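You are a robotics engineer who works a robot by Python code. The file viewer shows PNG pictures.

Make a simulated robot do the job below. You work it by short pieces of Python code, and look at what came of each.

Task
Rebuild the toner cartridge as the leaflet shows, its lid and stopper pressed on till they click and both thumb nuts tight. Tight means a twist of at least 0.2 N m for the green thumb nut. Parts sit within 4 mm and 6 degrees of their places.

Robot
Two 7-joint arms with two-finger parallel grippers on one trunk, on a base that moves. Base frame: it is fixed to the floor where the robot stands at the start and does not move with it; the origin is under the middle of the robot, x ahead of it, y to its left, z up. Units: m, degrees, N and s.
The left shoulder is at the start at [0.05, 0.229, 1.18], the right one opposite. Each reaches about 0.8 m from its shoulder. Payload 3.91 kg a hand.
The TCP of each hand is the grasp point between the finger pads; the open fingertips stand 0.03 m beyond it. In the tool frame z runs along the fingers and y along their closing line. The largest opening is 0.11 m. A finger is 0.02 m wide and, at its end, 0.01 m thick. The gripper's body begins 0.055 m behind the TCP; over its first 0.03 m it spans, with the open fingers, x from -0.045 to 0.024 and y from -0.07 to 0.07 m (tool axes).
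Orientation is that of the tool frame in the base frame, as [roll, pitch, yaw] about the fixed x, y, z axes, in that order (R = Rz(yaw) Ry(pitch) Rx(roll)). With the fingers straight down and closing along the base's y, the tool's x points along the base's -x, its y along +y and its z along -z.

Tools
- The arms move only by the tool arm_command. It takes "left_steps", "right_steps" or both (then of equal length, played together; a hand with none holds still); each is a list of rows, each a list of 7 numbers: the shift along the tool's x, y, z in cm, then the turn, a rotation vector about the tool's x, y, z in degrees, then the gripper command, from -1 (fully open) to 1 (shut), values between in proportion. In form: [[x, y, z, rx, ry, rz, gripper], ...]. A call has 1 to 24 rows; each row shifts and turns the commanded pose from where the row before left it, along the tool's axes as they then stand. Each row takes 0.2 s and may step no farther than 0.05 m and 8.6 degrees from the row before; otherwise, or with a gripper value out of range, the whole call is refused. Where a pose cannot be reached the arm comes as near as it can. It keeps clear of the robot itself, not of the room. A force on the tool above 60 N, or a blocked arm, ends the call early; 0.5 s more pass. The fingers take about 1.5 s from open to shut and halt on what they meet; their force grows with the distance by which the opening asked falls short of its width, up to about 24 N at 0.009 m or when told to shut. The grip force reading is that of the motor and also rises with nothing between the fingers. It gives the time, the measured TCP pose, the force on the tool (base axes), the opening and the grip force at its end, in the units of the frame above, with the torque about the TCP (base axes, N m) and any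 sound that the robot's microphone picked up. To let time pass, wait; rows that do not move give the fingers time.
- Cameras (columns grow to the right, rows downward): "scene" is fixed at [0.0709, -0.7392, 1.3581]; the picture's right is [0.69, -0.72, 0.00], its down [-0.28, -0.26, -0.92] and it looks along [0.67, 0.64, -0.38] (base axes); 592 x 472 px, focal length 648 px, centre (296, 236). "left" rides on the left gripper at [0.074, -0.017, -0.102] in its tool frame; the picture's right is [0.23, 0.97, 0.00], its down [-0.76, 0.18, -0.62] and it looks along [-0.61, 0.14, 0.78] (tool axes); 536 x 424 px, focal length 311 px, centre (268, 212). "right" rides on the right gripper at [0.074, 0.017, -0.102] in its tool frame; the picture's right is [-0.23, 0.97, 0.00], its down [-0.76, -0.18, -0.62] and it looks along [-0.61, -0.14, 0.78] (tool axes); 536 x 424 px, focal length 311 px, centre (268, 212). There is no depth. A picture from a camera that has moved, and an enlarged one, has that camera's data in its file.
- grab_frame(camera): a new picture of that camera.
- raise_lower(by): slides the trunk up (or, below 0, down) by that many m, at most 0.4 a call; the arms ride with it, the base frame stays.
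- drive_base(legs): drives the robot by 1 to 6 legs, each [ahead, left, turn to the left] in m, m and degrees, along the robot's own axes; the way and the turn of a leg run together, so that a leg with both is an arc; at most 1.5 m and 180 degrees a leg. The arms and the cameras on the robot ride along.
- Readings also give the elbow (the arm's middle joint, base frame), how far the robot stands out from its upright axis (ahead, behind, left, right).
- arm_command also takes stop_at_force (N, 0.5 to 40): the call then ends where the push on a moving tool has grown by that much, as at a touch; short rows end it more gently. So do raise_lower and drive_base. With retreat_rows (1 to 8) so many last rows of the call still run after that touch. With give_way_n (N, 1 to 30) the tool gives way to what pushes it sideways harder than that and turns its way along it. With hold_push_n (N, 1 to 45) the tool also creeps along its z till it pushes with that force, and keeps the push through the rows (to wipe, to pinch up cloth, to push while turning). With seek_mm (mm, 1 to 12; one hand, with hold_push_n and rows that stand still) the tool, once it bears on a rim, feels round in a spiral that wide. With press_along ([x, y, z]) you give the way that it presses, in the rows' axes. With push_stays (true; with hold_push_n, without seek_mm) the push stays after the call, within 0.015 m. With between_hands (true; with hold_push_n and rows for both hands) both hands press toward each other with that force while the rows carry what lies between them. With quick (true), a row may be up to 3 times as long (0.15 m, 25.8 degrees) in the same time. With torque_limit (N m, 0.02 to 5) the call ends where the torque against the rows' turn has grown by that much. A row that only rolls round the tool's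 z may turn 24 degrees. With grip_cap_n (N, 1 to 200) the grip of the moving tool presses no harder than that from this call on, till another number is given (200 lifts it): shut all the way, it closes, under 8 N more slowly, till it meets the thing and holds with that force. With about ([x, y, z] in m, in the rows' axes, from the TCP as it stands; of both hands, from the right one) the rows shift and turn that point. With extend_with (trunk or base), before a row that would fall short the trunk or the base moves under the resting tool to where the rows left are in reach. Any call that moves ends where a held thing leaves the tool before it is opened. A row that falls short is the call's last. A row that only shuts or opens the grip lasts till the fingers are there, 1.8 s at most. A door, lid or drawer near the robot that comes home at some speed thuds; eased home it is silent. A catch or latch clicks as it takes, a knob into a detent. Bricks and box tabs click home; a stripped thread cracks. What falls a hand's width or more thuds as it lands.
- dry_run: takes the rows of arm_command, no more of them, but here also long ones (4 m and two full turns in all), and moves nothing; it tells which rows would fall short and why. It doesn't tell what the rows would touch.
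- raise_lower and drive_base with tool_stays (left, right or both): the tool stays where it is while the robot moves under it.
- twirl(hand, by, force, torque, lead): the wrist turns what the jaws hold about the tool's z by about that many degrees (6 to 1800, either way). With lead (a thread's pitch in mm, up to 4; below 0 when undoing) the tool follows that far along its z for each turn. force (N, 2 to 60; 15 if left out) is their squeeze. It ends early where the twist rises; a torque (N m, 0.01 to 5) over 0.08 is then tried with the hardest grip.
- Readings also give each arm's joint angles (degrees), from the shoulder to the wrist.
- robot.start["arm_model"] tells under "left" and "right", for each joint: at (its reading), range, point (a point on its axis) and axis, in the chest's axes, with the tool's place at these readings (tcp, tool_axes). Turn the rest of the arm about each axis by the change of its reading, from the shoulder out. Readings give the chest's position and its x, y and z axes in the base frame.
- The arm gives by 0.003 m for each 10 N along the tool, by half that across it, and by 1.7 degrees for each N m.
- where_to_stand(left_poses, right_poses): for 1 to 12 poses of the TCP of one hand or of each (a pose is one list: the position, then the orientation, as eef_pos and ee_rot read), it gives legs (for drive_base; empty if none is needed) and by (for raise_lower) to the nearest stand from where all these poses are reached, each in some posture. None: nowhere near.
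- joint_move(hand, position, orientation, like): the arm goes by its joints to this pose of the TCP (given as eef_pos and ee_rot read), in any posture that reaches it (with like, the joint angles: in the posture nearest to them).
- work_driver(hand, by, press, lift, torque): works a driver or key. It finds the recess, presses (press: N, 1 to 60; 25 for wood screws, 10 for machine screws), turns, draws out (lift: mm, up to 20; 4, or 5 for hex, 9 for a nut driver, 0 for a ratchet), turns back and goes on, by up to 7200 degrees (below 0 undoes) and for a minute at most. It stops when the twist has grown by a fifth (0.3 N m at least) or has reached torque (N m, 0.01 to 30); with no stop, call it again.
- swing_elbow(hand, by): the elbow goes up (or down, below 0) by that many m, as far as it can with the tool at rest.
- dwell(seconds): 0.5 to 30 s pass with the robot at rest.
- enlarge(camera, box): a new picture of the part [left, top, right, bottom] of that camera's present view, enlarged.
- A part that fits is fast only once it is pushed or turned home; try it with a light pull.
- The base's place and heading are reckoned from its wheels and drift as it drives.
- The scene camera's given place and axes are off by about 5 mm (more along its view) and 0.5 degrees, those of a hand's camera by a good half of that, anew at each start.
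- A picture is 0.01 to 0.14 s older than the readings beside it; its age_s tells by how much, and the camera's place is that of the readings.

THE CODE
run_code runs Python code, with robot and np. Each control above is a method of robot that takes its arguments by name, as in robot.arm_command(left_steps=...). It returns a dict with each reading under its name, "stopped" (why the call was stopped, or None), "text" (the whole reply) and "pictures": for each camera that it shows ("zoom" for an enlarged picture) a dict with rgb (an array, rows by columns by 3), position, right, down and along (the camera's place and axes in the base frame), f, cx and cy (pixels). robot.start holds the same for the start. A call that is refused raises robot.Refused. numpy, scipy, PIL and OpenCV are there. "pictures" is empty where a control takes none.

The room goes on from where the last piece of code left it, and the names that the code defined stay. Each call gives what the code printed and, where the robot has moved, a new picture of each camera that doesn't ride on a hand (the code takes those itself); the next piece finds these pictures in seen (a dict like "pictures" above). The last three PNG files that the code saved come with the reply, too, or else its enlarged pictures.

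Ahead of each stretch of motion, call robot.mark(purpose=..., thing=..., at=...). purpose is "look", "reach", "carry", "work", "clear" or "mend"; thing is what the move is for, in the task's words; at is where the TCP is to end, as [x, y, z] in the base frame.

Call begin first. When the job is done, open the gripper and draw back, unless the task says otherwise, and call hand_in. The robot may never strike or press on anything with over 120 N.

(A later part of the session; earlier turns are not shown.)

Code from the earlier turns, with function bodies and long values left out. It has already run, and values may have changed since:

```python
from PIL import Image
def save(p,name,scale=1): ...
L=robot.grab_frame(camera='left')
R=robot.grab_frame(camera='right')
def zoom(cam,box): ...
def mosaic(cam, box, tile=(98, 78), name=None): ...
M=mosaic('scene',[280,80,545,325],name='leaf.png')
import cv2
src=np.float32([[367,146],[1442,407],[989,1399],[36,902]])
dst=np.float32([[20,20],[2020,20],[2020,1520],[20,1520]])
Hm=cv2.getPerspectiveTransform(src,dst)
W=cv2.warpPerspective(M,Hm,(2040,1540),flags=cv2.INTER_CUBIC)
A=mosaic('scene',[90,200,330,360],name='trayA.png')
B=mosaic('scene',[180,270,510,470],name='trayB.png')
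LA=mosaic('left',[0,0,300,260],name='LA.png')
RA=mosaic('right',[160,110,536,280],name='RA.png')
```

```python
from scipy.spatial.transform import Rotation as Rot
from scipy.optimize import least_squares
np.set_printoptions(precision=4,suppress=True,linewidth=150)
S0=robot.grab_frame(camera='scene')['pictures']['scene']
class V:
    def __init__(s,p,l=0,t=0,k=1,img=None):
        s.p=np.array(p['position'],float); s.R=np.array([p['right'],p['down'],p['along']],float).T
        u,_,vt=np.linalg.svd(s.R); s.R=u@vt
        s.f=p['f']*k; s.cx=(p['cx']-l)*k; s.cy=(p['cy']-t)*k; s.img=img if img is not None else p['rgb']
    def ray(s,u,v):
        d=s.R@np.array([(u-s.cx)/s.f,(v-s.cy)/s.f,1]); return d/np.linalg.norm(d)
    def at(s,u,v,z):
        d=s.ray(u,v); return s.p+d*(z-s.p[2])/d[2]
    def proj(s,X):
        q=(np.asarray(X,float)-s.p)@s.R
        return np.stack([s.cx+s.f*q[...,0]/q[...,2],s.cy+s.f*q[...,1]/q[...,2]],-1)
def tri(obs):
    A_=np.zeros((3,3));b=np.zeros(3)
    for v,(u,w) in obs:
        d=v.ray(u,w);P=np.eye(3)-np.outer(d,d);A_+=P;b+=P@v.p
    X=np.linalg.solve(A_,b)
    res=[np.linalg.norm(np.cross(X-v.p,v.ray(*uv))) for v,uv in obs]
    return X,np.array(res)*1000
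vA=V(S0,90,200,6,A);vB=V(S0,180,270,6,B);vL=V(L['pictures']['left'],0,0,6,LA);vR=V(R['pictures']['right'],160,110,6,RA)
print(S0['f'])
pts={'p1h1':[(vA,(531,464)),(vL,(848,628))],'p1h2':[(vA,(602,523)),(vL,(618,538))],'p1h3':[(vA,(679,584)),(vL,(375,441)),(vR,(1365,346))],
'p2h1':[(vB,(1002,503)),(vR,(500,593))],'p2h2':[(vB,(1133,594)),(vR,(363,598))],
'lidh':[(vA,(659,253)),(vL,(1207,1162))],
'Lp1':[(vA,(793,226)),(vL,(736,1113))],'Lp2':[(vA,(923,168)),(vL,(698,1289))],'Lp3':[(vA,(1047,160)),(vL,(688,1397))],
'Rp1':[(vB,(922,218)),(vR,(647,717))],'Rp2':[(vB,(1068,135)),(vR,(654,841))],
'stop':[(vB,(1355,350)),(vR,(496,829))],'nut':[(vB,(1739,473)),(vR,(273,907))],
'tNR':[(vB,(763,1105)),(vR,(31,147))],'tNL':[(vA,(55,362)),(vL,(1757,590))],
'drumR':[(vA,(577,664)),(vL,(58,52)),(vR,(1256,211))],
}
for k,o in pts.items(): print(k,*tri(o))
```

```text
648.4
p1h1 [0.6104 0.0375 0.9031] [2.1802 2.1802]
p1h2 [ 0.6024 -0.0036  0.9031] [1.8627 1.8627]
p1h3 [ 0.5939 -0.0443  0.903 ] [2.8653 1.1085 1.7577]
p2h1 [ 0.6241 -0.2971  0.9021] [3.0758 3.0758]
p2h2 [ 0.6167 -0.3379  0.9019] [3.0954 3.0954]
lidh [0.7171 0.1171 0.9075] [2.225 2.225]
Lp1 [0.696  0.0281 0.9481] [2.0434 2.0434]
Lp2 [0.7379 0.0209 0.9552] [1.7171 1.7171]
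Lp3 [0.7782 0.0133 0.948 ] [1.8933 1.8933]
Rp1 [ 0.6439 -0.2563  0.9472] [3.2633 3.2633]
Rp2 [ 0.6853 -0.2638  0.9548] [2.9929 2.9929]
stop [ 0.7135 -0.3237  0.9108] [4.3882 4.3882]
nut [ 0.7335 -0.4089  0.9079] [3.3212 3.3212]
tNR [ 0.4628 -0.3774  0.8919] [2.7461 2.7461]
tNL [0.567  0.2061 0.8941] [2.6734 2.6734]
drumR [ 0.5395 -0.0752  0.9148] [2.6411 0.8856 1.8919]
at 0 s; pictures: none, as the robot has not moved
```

```python
import copy
pts.update({'yelE':[(vA,(391,411)),(vL,(1139,653))],
'blueL':[(vA,(849,640)),(vR,(1112,405))],'blueR':[(vB,(1021,763)),(vR,(168,443))],
'orL':[(vA,(963,601)),(vR,(1100,500))],'orR':[(vB,(1149,700)),(vR,(192,535))],
'brR':[(vB,(776,923)),(vR,(138,238))],'blkR':[(vB,(992,939)),(vR,(81,340))],
'p1c':[(vA,(461,449)),(vL,(969,620))],'p1c2':[(vA,(586,413)),(vL,(931,789))],
'p2c':[(vB,(901,479)),(vR,(568,562))],'p2c2':[(vB,(1036,423)),(vR,(575,657))],
'lidc1':[(vA,(289,322)),(vL,(1444,779))],'lidc2':[(vA,(348,370)),(vL,(1255,709))],'lidc3':[(vA,(935,153)),(vL,(1172,1495))],
})
def pert(v,x):
    w=copy.copy(v); w.p=v.p+x[:3]; w.R=Rot.from_rotvec(x[3:6]).as_matrix()@v.R; return w
names=list(pts); X0=np.array([tri(pts[n])[0] for n in names])
def res(x):
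    m={id(vA):pert(vA,x[0:6]),id(vB):pert(vB,x[0:6]),id(vL):pert(vL,x[6:12]),id(vR):pert(vR,x[12:18])}
    r=[x[0:3]/0.005,x[3:6]/np.radians(.5),x[6:9]/.003,x[9:12]/np.radians(.3),x[12:15]/.003,x[15:18]/np.radians(.3)]
    X=x[18:].reshape(-1,3)
    for n,P in zip(names,X):
        for v,uv in pts[n]: r.append((m[id(v)].proj(P)-uv)/1.5)
    D=dict(zip(names,X))
    for grp in (['p1h1','p1h2','p1h3','p2h1','p2h2','p1c','p1c2','p2c','p2c2'],['Lp1','Lp3','Rp1'],['Lp2','Rp2'],['tNR','tNL'],['blueL','blueR'],['orL','orR'],['lidh','lidc1','lidc2','lidc3']):
        z=np.array([D[g][2] for g in grp]); r.append((z-z.mean())/0.0003)
    return np.concatenate(r)
sol=least_squares(res,np.r_[np.zeros(18),X0.ravel()],loss='soft_l1')
x=sol.x; print(x[:18].reshape(3,6)*[1000,1000,1000,57.3,57.3,57.3], np.sqrt(np.mean(sol.fun**2)))
vA1,vB1,vL1,vR1=pert(vA,x[:6]),pert(vB,x[:6]),pert(vL,x[6:12]),pert(vR,x[12:18])
D=dict(zip(names,x[18:].reshape(-1,3)))
O=(D['Lp2']+D['Rp2'])/2; d=D['Lp2']-D['Rp2']; th=np.arctan2(-d[0],d[1]); print('O',O,np.degrees(th))
d=D['tNL']-D['tNR']; print(np.degrees(np.arctan2(-d[0],d[1])))
def toT(X):
    X=np.asarray(X,float); q=X-[O[0],O[1],0]; c,s=np.cos(th),np.sin(th)
    return np.stack([c*q[...,0]+s*q[...,1],-s*q[...,0]+c*q[...,1],q[...,2]],-1)
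def frT(q):
    q=np.asarray(q,float); c,s=np.cos(th),np.sin(th)
    return np.stack([O[0]+c*q[...,0]-s*q[...,1],O[1]+s*q[...,0]+c*q[...,1],q[...,2]],-1)
for n in names: print(n,np.round(toT(D[n])*1000,1))
```

```text
[[-0.134   1.827  -1.626   0.1099  0.2074  0.0962]
 [ 1.0164  0.1779 -1.5288  0.1188 -0.0028 -0.1718]
 [-0.9601 -0.8249  2.4961 -0.0302 -0.0516  0.2545]] 0.4699309280835626
O [ 0.709  -0.12    0.9551] -10.227239906883465
-10.16741160162232
p1h1 [-127.3  138.9  902.5]
p1h2 [-127.8   97.2  902.5]
p1h3 [-128.2   55.6  902.4]
p2h1 [ -54.2 -188.4  902.5]
p2h2 [ -54.3 -229.9  902.5]
lidh [-37.2 235.2 907.5]
Lp1 [-42.2 144.5 947.7]
Lp2 [  0.  144.7 955. ]
Lp3 [ 40.7 144.3 947.7]
Rp1 [ -42.  -144.8  947.7]
Rp2 [  -0.  -144.7  955.1]
stop [  38.9 -198.4  911.8]
nut [  72.9 -278.5  908.5]
tNR [-198.8 -296.8  893.3]
tNL [-199.4  296.8  893.5]
drumR [-176.    15.4  914.1]
yelE [-144.2  191.   902.7]
blueL [-120.7  -15.   915.7]
blueR [-121.1 -272.7  915.7]
orL [-89.3 -15.1 916. ]
orR [ -89.4 -272.4  916. ]
brR [-176.9 -271.2  904.7]
blkR [-145.9 -294.4  901.5]
p1c [-137.8  159.7  902.2]
p1c2 [-100.7  159.4  902.3]
p2c [ -64.9 -167.5  902.3]
p2c2 [ -27.5 -167.9  902.3]
lidc1 [-145.6  253.2  907.4]
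lidc2 [-144.7  214.7  907.3]
lidc3 [ 71.2 255.9 907.4]
at 0 s; pictures: none, as the robot has not moved
```

```python
def T(v,uv,z): return np.round(toT(v.at(*uv,z))*1000,1)
def TT(obs): 
    X,r=tri(obs); return np.round(toT(X)*1000,1),np.round(r,1)
def crop(img,box,k=3,name='c.png',grid=20):
    from PIL import ImageDraw
    l,t,r,b=box
    im=Image.fromarray(img[t:b,l:r]).resize(((r-l)*k,(b-t)*k),Image.BICUBIC)
    d=ImageDraw.Draw(im)
    if grid:
        for X in range((l//grid+1)*grid,r,grid):
            d.line([((X-l)*k,0),((X-l)*k,8)],fill=(255,255,0)); d.text(((X-l)*k+2,8),str(X),fill=(255,255,0))
        for Y in range((t//grid+1)*grid,b,grid):
            d.line([(0,(Y-t)*k),(8,(Y-t)*k)],fill=(255,255,0)); d.text((10,(Y-t)*k-5),str(Y),fill=(255,255,0))
    if name: im.save(name)
    return im
def gam(img,g=0.6): return (255*(img/255.)**g).astype(np.uint8)
crop(gam(A),(670,140,1200,460),3,'c1.png')
crop(A,(340,50,1080,300),2,'c2.png')
crop(gam(B),(740,90,1380,560),3,'c3.png')
```

```text
at 0 s; pictures: c1.png, c2.png, c3.png
```

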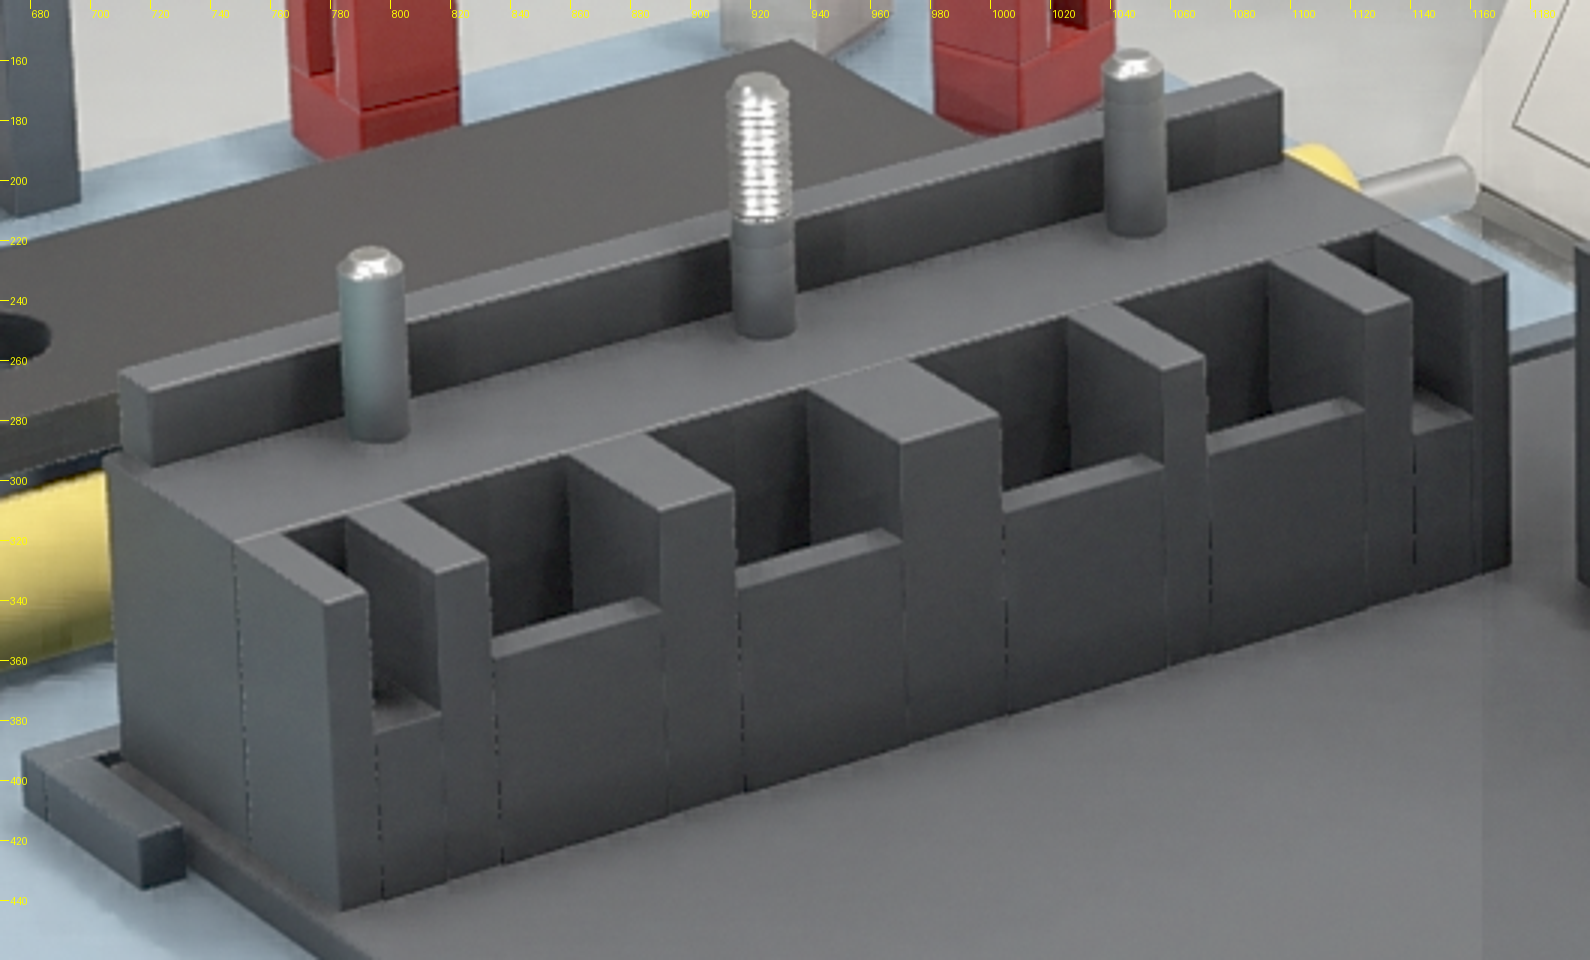

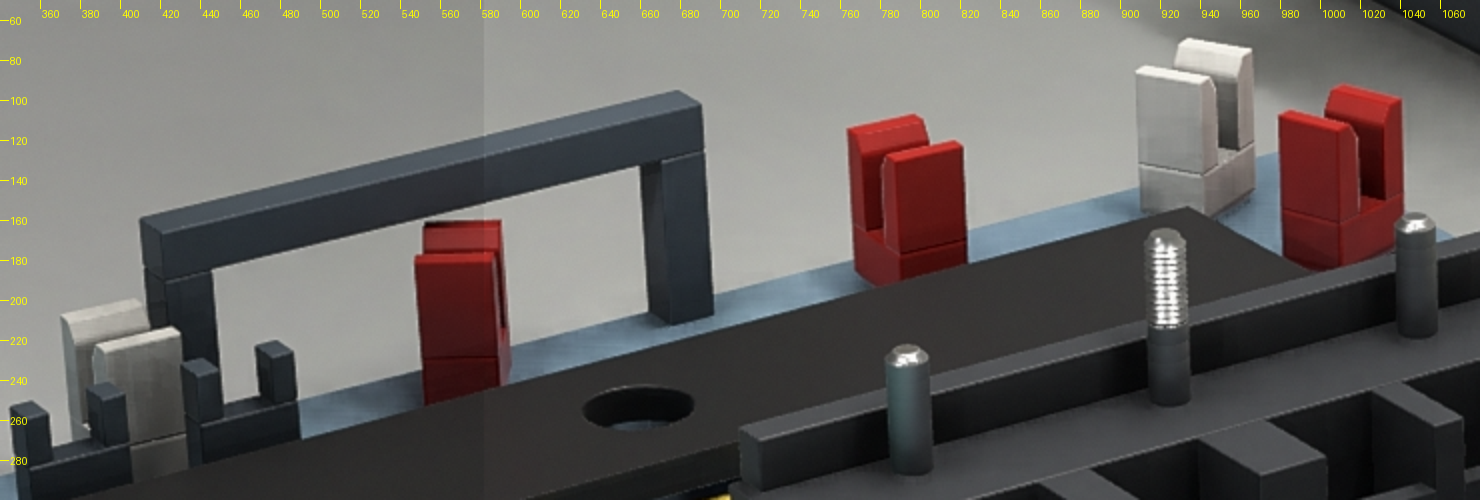

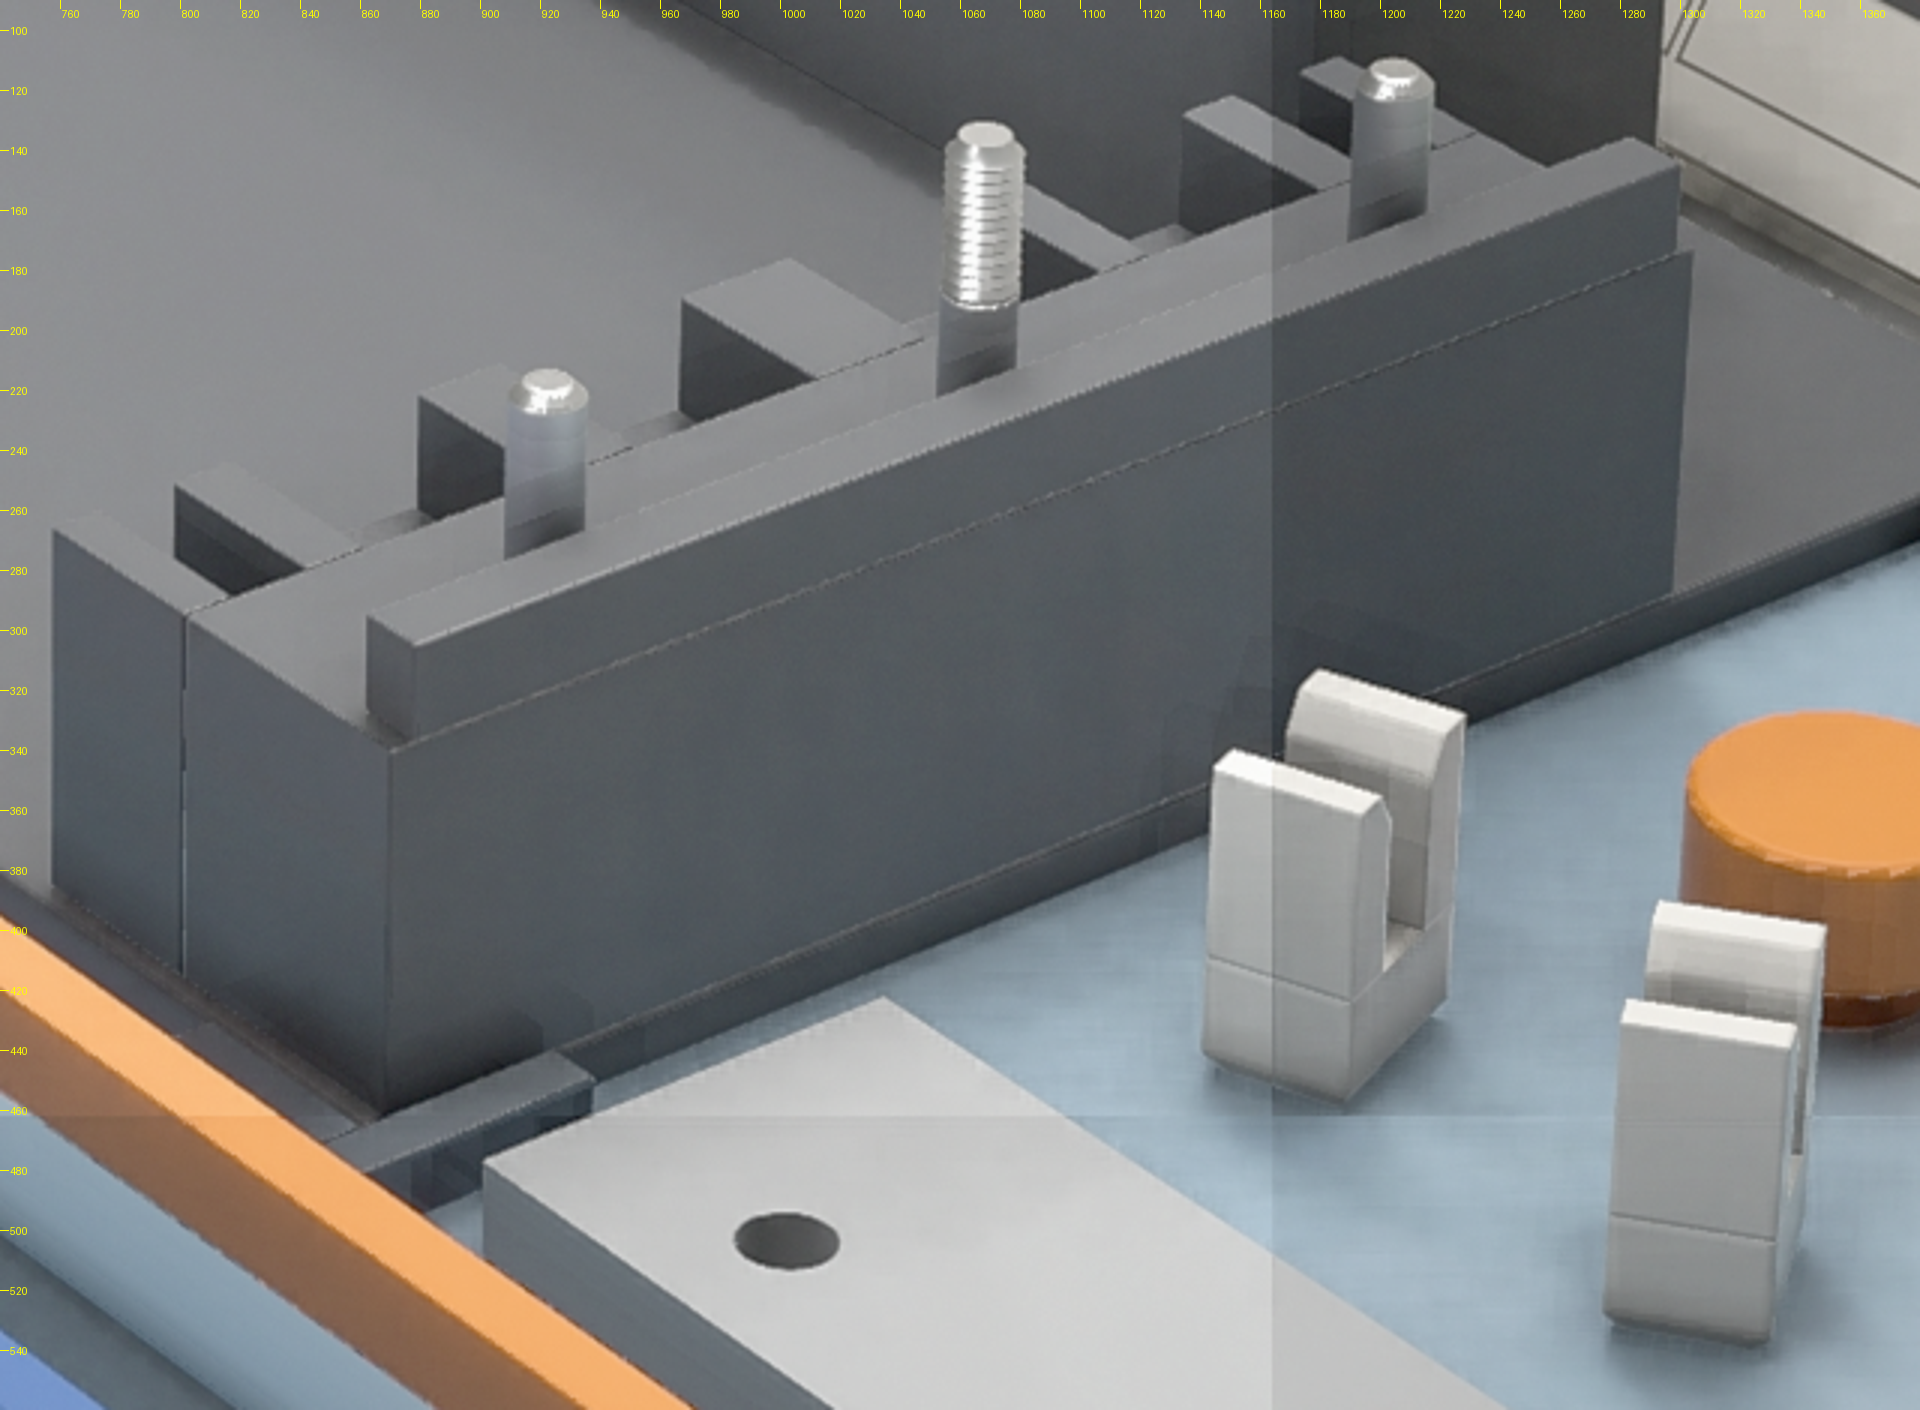

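```python
c1=lambda x,y:(670+x/3,140+y/3); c2=lambda x,y:(340+x/2,50+y/2); c3=lambda x,y:(740+x/3,90+y/3)
print(TT([(vB1,c3(53,531)),(vR1,(747,615))]),TT([(vB1,c3(392,750)),(vR1,(607,618))]))
zt=0.930
# pin base
for zt in (0.929,0.930,0.931):
    print(zt,T(vA1,c1(378,430),zt),T(vA1,c1(766,328),zt),T(vA1,c1(1137,228),zt))
zt=0.930
print('inner top edge')
for p in [(325,603),(365,592),(435,573),(487,557),(660,511),(733,488),(902,443),(999,414),(1162,369),(1204,355),(1366,314),(1411,299),(1474,283),(1507,272)]: print(T(vA1,c1(*p),zt))
print('outer edge of pockets')
for p in [(236,543),(283,533),(347,516),(400,501),(570,456),(643,435),(808,390),(908,360),(1068,317),(1113,303),(1270,261),(1318,247),(1377,231)]: print(T(vA1,c1(*p),zt))
def onv(v,uv,vv):
    d=v.ray(*uv); p=toT(v.p); dd=toT(v.p+d)-p; return np.round((p+dd*(vv-p[1])/dd[1])*1000,1)
vi=T(vA1,c1(660,511),zt)[1]/1000
print('heights', [onv(vA1,c1(*p),vi) for p in [(495,658),(660,612),(376,733),(440,714),(1414,434),(342,910),(1510,566)]])
print('ridge',TT([(vB1,c3(415,645)),(vR1,(609,640))]), onv(vA1,c1(152,390),0.151),onv(vA1,c1(154,466),0.151))
# bushing W3
print('W3 base',[T(vB1,c3(*p),0.8935) for p in [(1212,1066),(1345,1106),(1440,1012)]])
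for z in (0.919,0.920,0.921,0.922):
    print(z,[T(vB1,c3(*p),z) for p in [(1214,767),(1365,812),(1466,714),(1320,669)]])
print(TT([(vB1,c3(1214,767)),(vR1,(543,751))]),TT([(vB1,c3(1466,714)),(vR1,(528,795))]))
crop(RA,(360,670,600,870),6,'c1.png')
crop(LA,(1330,930,1560,1560),3,'c2.png')
crop(RA,(1080,240,1320,420),6,'c3.png')
```

```text
(array([ -64.1, -115.2,  929.8]), array([0.1, 0.1])) (array([ -64.3, -155.2,  929.8]), array([0.4, 0.4]))
0.929 [-40.1 148.1 929. ] [  1.3 147.3 929. ] [ 42.8 147.1 929. ]
0.93 [-41.2 146.1 930. ] [  0.1 145.3 930. ] [ 41.5 145.1 930. ]
0.931 [-42.3 144.  931. ] [ -1.1 143.3 931. ] [ 40.2 143.1 931. ]
inner top edge
[-64.3 115.3 930. ]
[-60.3 115.3 930. ]
[-53.2 115.1 930. ]
[-47.7 115.4 930. ]
[-29.9 114.9 930. ]
[-21.9 115.4 930. ]
[ -4.1 114.9 930. ]
[  6.6 115.3 930. ]
[ 24.5 115.1 930. ]
[ 29.5 115.6 930. ]
[ 47.1 114.7 930. ]
[ 52.6 115.1 930. ]
[ 59.6 114.8 930. ]
[ 63.7 115.2 930. ]
outer edge of pockets
[-64.3 131.5 930. ]
[-59.8 130.9 930. ]
[-53.2 130.8 930. ]
[-47.7 130.8 930. ]
[-30.1 130.4 930. ]
[-22.2 130.6 930. ]
[ -4.5 130.5 930. ]
[  6.7 131.  930. ]
[ 24.3 130.7 930. ]
[ 29.5 131.  930. ]
[ 47.1 130.7 930. ]
[ 52.7 130.9 930. ]
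[ 59.5 130.8 930. ]
heights [array([-47.7, 114.9, 920.2]), array([-30.4, 114.9, 920.1]), array([-60.1, 114.9, 916.3]), array([-53.5, 114.9, 916.3]), array([ 52.6, 114.9, 916.2]), array([-64.5, 114.9, 900. ]), array([ 63.4, 114.9, 899.7])]
ridge (array([ -62.1, -154.7,  937.2]), array([0.5, 0.5])) [-61.5 151.  937.5] [-61.8 151.  930. ]
W3 base [array([  -4.6, -178.4,  893.5]), array([  -0.4, -188.3,  893.5]), array([  14.1, -182.9,  893.5])]
0.919 [array([  -5.5, -178.1,  919. ]), array([  -0.9, -189.3,  919. ]), array([  14.5, -183.4,  919. ]), array([  10.4, -172.2,  919. ])]
0.92 [array([  -6.7, -179.3,  920. ]), array([  -2.1, -190.5,  920. ]), array([  13.3, -184.6,  920. ]), array([   9.1, -173.4,  920. ])]
0.921 [array([  -7.8, -180.6,  921. ]), array([  -3.3, -191.7,  921. ]), array([  12.1, -185.8,  921. ]), array([   7.9, -174.7,  921. ])]
0.922 [array([  -9. , -181.8,  922. ]), array([  -4.5, -192.9,  922. ]), array([  10.9, -187.1,  922. ]), array([   6.7, -175.9,  922. ])]
(array([  -5.7, -178.8,  919.9]), array([0.5, 0.5])) (array([  13. , -185.1,  920.4]), array([0.1, 0.1]))
at 0 s; pictures: c1.png, c2.png, c3.png
```

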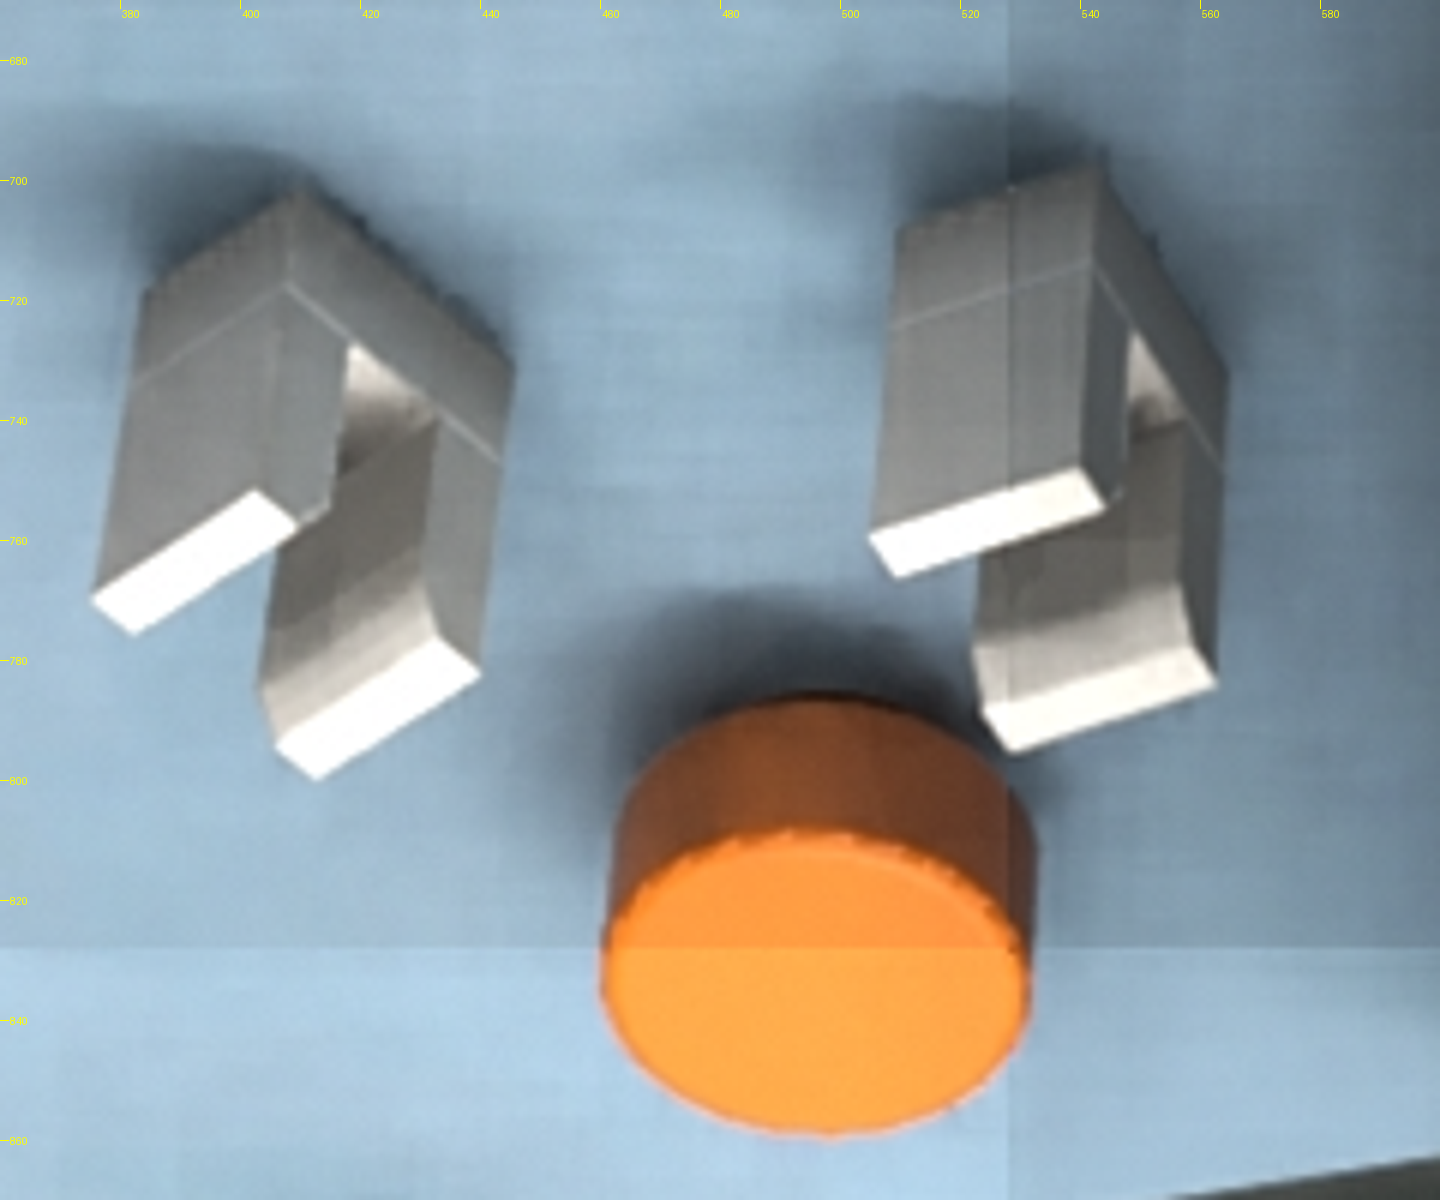

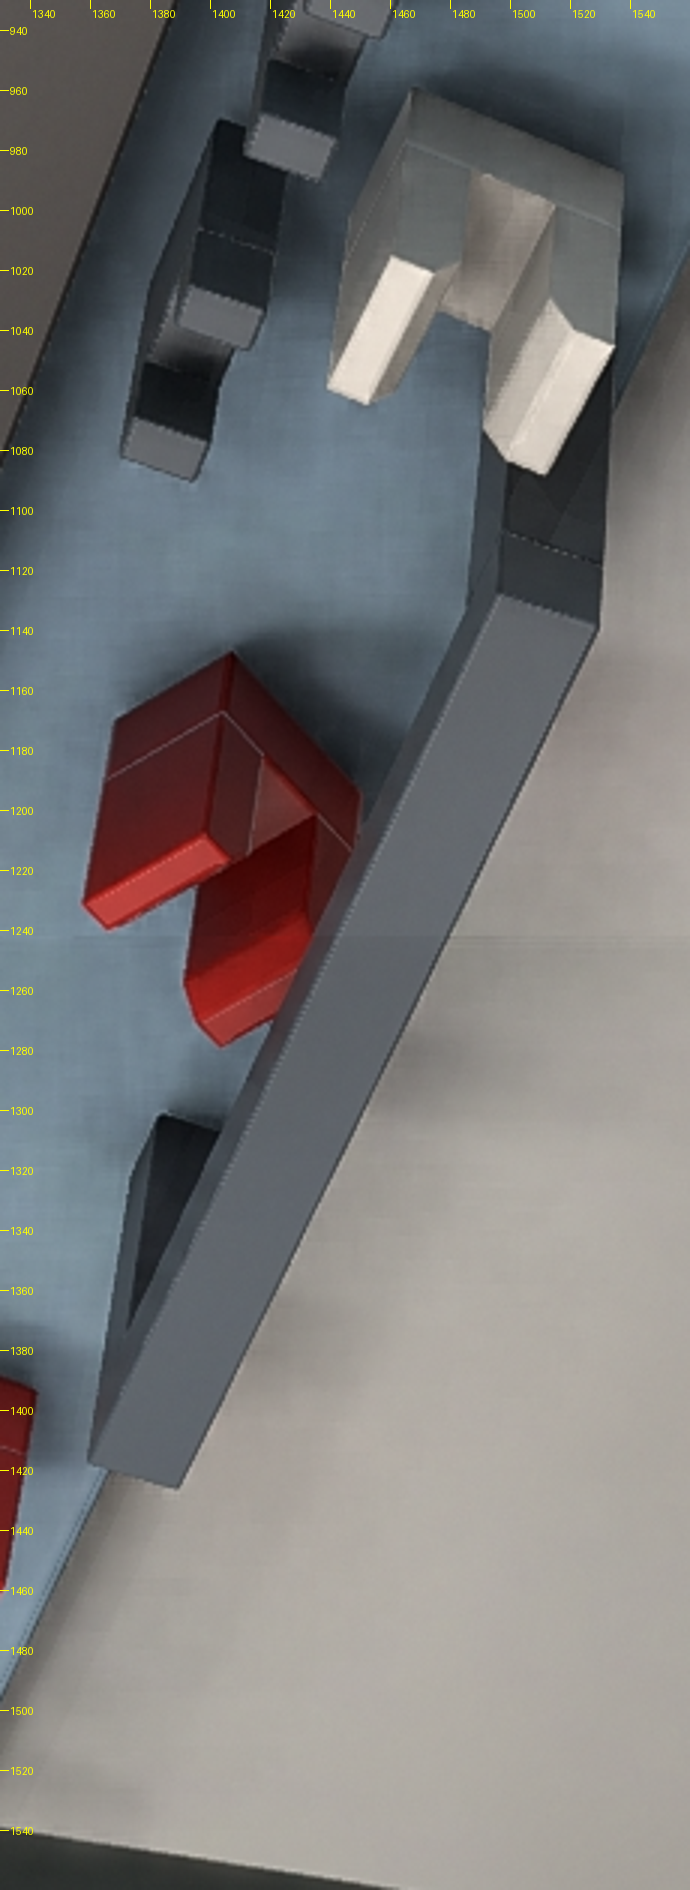

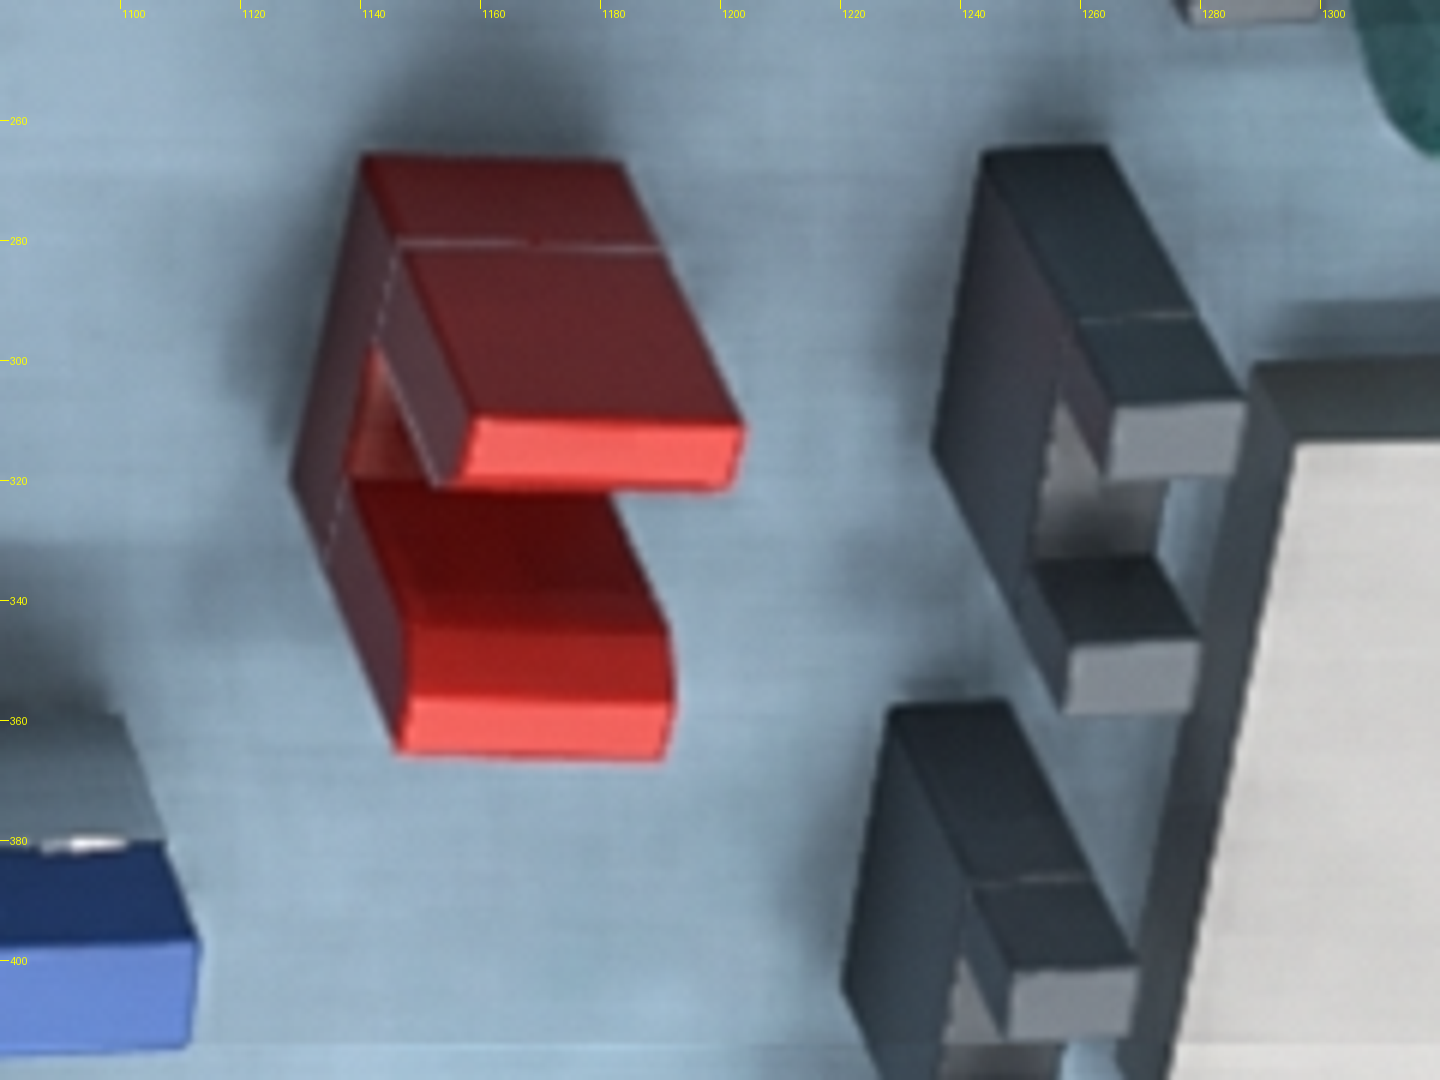

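```python
ra=lambda x,y:(360+x/6,670+y/6); la=lambda x,y:(1330+x/3,930+y/3); rb=lambda x,y:(1080+x/6,240+y/6)
def rectfit(P):
    P=np.array(P)[:,:2]; c=P.mean(0)
    e1=(P[1]-P[0]+P[2]-P[3])/2; e2=(P[3]-P[0]+P[2]-P[1])/2  # e1 short (thickness), e2 long (prong to prong)
    a1=np.degrees(np.arctan2(e1[1],e1[0])); a2=np.degrees(np.arctan2(e2[1],e2[0]))
    return np.round(c,1),'thick',round(np.linalg.norm(e1),1),'long',round(np.linalg.norm(e2),1),'long dir',round((a2+90)%180-90,1),round((a1)%180-90,1)
z=0.920
print('W3',rectfit([T(vR1,ra(*p),z) for p in [(868,537),(1082,467),(1219,686),(1010,754)]]))
print('W4',rectfit([T(vR1,ra(*p),z) for p in [(91,601),(255,489),(482,676),(316,781)]]))
print('W4b',rectfit([T(vB1,c3(*p),z) for p in [(1621,1020),(1791,1047),(1827,924),(1658,901)]]))
print('R4',rectfit([T(vR1,rb(*p),z) for p in [(473,416),(745,423),(664,760),(395,752)]]))
print('W1',rectfit([T(vL1,la(*p),z) for p in [(392,256),(328,388),(544,476),(614,346)]]))
print('R1',[T(vL1,la(*p),z) for p in [(83,905),(204,833),(221,1046)]], rectfit([T(vA1,c2(*p),z) for p in [(415,259),(494,256),(501,221),(424,223)]]))
print('R2',rectfit([T(vA1,c2(*p),z) for p in [(893,157),(962,143),(916,114),(848,128)]]), rectfit([T(vL1,p,z) for p in [(1267,1428),(1253,1466),(1314,1487),(1330,1449)]]))
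print('W2',rectfit([T(vA1,c2(*p),z) for p in [(1136,70),(1201,80),(1253,47),(1187,38)]]))
print('R3',rectfit([T(vA1,c2(*p),z) for p in [(1278,114),(1340,126),(1402,96),(1341,84)]]))
print('handleL',TT([(vA1,c2(140,218)),(vL1,la(598,628))]),TT([(vA1,c2(161,233)),(vL1,la(500,594))]),TT([(vA1,c2(701,103)),(vL1,la(88,1462))]))
print('handleR',TT([(vB1,(1217,674)),(vR1,(143,572))]),TT([(vB1,(1582,531)),(vR1,(171,806))]))
print('postL',TT([(vA1,c2(272,352)),(vL1,la(121,457))]), [T(vL1,la(*p),0.918) for p in [(121,457),(196,481),(194,292),(266,313)]])
print('postR',TT([(vA1,(652,599)),(vR1,rb(1243,402))]), [T(vR1,rb(*p),0.918) for p in [(1114,405),(1243,402),(1065,712),(1193,712)]])
print('nut2',T(vB1,(1602,349),0.9085))
print('hopper',[T(vB1,p,0.94) for p in [(1180,78),(1297,40)]], onv(vA1,(1196,221),0.111),onv(vA1,(1197,333),0.111))
for zz in (0.898,0.899,0.900): print(zz,T(vA1,(1197,333),zz))
print('yellow far',T(vA1,(1160,200),0.9025))
print('tray far',T(vB1,(1928,505),0.8935))
print('table edge',[T(vR1,p,0.8855) for p in [(0,82),(1000,35)]], T(vB1,(763,1143),0.8855),T(vB1,(763,1143),0.8835))
```

```text
W3 (array([   3.6, -182.4]), 'thick', np.float64(12.3), 'long', np.float64(17.0), 'long dir', np.float64(20.5), np.float64(21.0))
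W4 (array([   3.6, -222.1]), 'thick', np.float64(12.1), 'long', np.float64(17.1), 'long dir', np.float64(36.4), np.float64(37.3))
W4b (array([   3.3, -221.7]), 'thick', np.float64(11.9), 'long', np.float64(16.9), 'long dir', np.float64(37.0), np.float64(37.5))
R4 (array([-143.4,   -1.9]), 'thick', np.float64(11.8), 'long', np.float64(16.8), 'long dir', np.float64(-4.5), np.float64(-4.8))
W1 (array([-97.2, 281.3]), 'thick', np.float64(12.0), 'long', np.float64(16.8), 'long dir', np.float64(87.3), np.float64(87.6))
R1 [array([-41.2, 271.4, 920. ]), array([-51.3, 277.6, 920. ]), array([-32.4, 285.5, 920. ])] (array([-41.9, 282.2]), 'thick', np.float64(11.7), 'long', np.float64(14.5), 'long dir', np.float64(58.1), np.float64(58.5))
R2 (array([ 34.4, 280.2]), 'thick', np.float64(11.7), 'long', np.float64(15.3), 'long dir', np.float64(87.7), np.float64(84.9)) (array([ 33.2, 278.7]), 'thick', np.float64(14.3), 'long', np.float64(16.5), 'long dir', np.float64(86.7), np.float64(-88.2))
W2 (array([ 88.9, 282.4]), 'thick', np.float64(11.7), 'long', np.float64(16.4), 'long dir', np.float64(28.1), np.float64(31.5))
R3 (array([ 96.4, 250.9]), 'thick', np.float64(11.4), 'long', np.float64(16.1), 'long dir', np.float64(19.3), np.float64(25.7))
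handleL (array([-86.7, 295.6, 929.9]), array([0.1, 0.1])) (array([-86.8, 288.2, 929.9]), array([0.2, 0.2])) (array([  3.5, 287.9, 930.3]), array([0.3, 0.3]))
handleR (array([ -84.9, -285.2,  927. ]), array([0.4, 0.4])) (array([   3.6, -295.1,  929.6]), array([0.1, 0.1]))
postL (array([-81.7, 261.3, 919.4]), array([1.3, 1.3])) [array([-79.2, 261.4, 918. ]), array([-79.4, 267. , 918. ]), array([-94.2, 261.7, 918. ]), array([-94.6, 266.9, 918. ])]
postR (array([-150.1,   26.6,  918. ]), array([0.1, 0.1])) [array([-150.2,   21. ,  918. ]), array([-150.1,   26.6,  918. ]), array([-134.9,   21.3,  918. ]), array([-134.6,   27. ,  918. ])]
nut2 [  88.2 -226.7  908.5]
hopper [array([  60.1, -116.6,  940. ]), array([  96.8, -118.2,  940. ])] [ 69. 111. 933.] [ 69.  111.  898.2]
0.898 [ 69.3 111.4 898. ]
0.899 [ 68.  109.6 899. ]
0.9 [ 66.7 107.8 900. ]
yellow far [112.2 191.3 902.5]
tray far [ 115.3 -296.3  893.5]
table edge [array([-213.1, -303.2,  885.5]), array([-213.4,  -47.2,  885.5])] [-199.2 -297.3  885.5] [-197.8 -295.5  883.5]
at 0 s; pictures: none, as the robot has not moved
```

```python
thd=np.degrees(th)
def pose(u,v,z,yaw): # yaw relative to tray, 0 = camera toward the robot
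    p=frT([u/1000,v/1000,z/1000]); return [*map(float,p),180.0,0.0,float((180+thd+yaw+180)%360-180)]
for nm,kw in {
 'L basic':dict(left_poses=[pose(89,282,943,30),pose(38,124,960,0)]),
 'L all':dict(left_poses=[pose(89,282,943,30),pose(38,124,960,0),pose(38,-124,960,0),pose(87,0,965,-90),pose(-97,281,943,-90)]),
 'L far':dict(left_poses=[pose(250,282,943,0)]),
 'L far2':dict(left_poses=[pose(400,282,943,0)]),
 'both':dict(left_poses=[pose(89,282,943,30),pose(38,124,960,0),pose(38,-124,960,0),pose(87,0,965,-90)],right_poses=[pose(88,-227,930,0),pose(0,145,980,0),pose(87,0,975,0),pose(-13,124,960,0)]),
 }.items():
    r=robot.where_to_stand(**kw); print(nm,r['text'])
# finger outline in tool frame
def Rtool(r,h): return Rot.from_euler('xyz',r[h+'_ee_rot'],degrees=True).as_matrix()
st=robot.start
def toolpt(v,uv,y,h,r):
    Rm=Rtool(r,h); p=Rm.T@(v.p-np.array(r[h+'_eef_pos'])); d=Rm.T@v.ray(*uv)
    return np.round((p+d*(y-p[1])/d[1])*1000,1)
for p in [(843,680),(848,915),(190,1340),(560,1340)]: print(toolpt(vL,p,-0.055,'left',st))
LF=mosaic('left',[0,90,536,330])
Image.fromarray(gam(LF[:,:1100],.7)).save('c1.png'); Image.fromarray(gam(LF[:,2100:],.7)).save('c2.png')
```

```text
L basic legs: [[0.15, 0.0, 0.0], [0.0, 0.0, -60.0]]
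by: 0.0
L all legs: [[0.15, 0.0, 0.0], [0.0, 0.0, -60.0]]
by: 0.0
L far legs: [[0.225, 0.15, 0.0], [0.0, 0.0, -60.0]]
by: 0.0
L far2 legs: None
by: None
both legs: None
by: None
[ 19.9 -55.   17.4]
[  2.8 -55.   17.3]
[ 23.6 -55.  -51.7]
[  3.  -55.  -28.3]
at 0 s; pictures: scene, c1.png, c2.png
```

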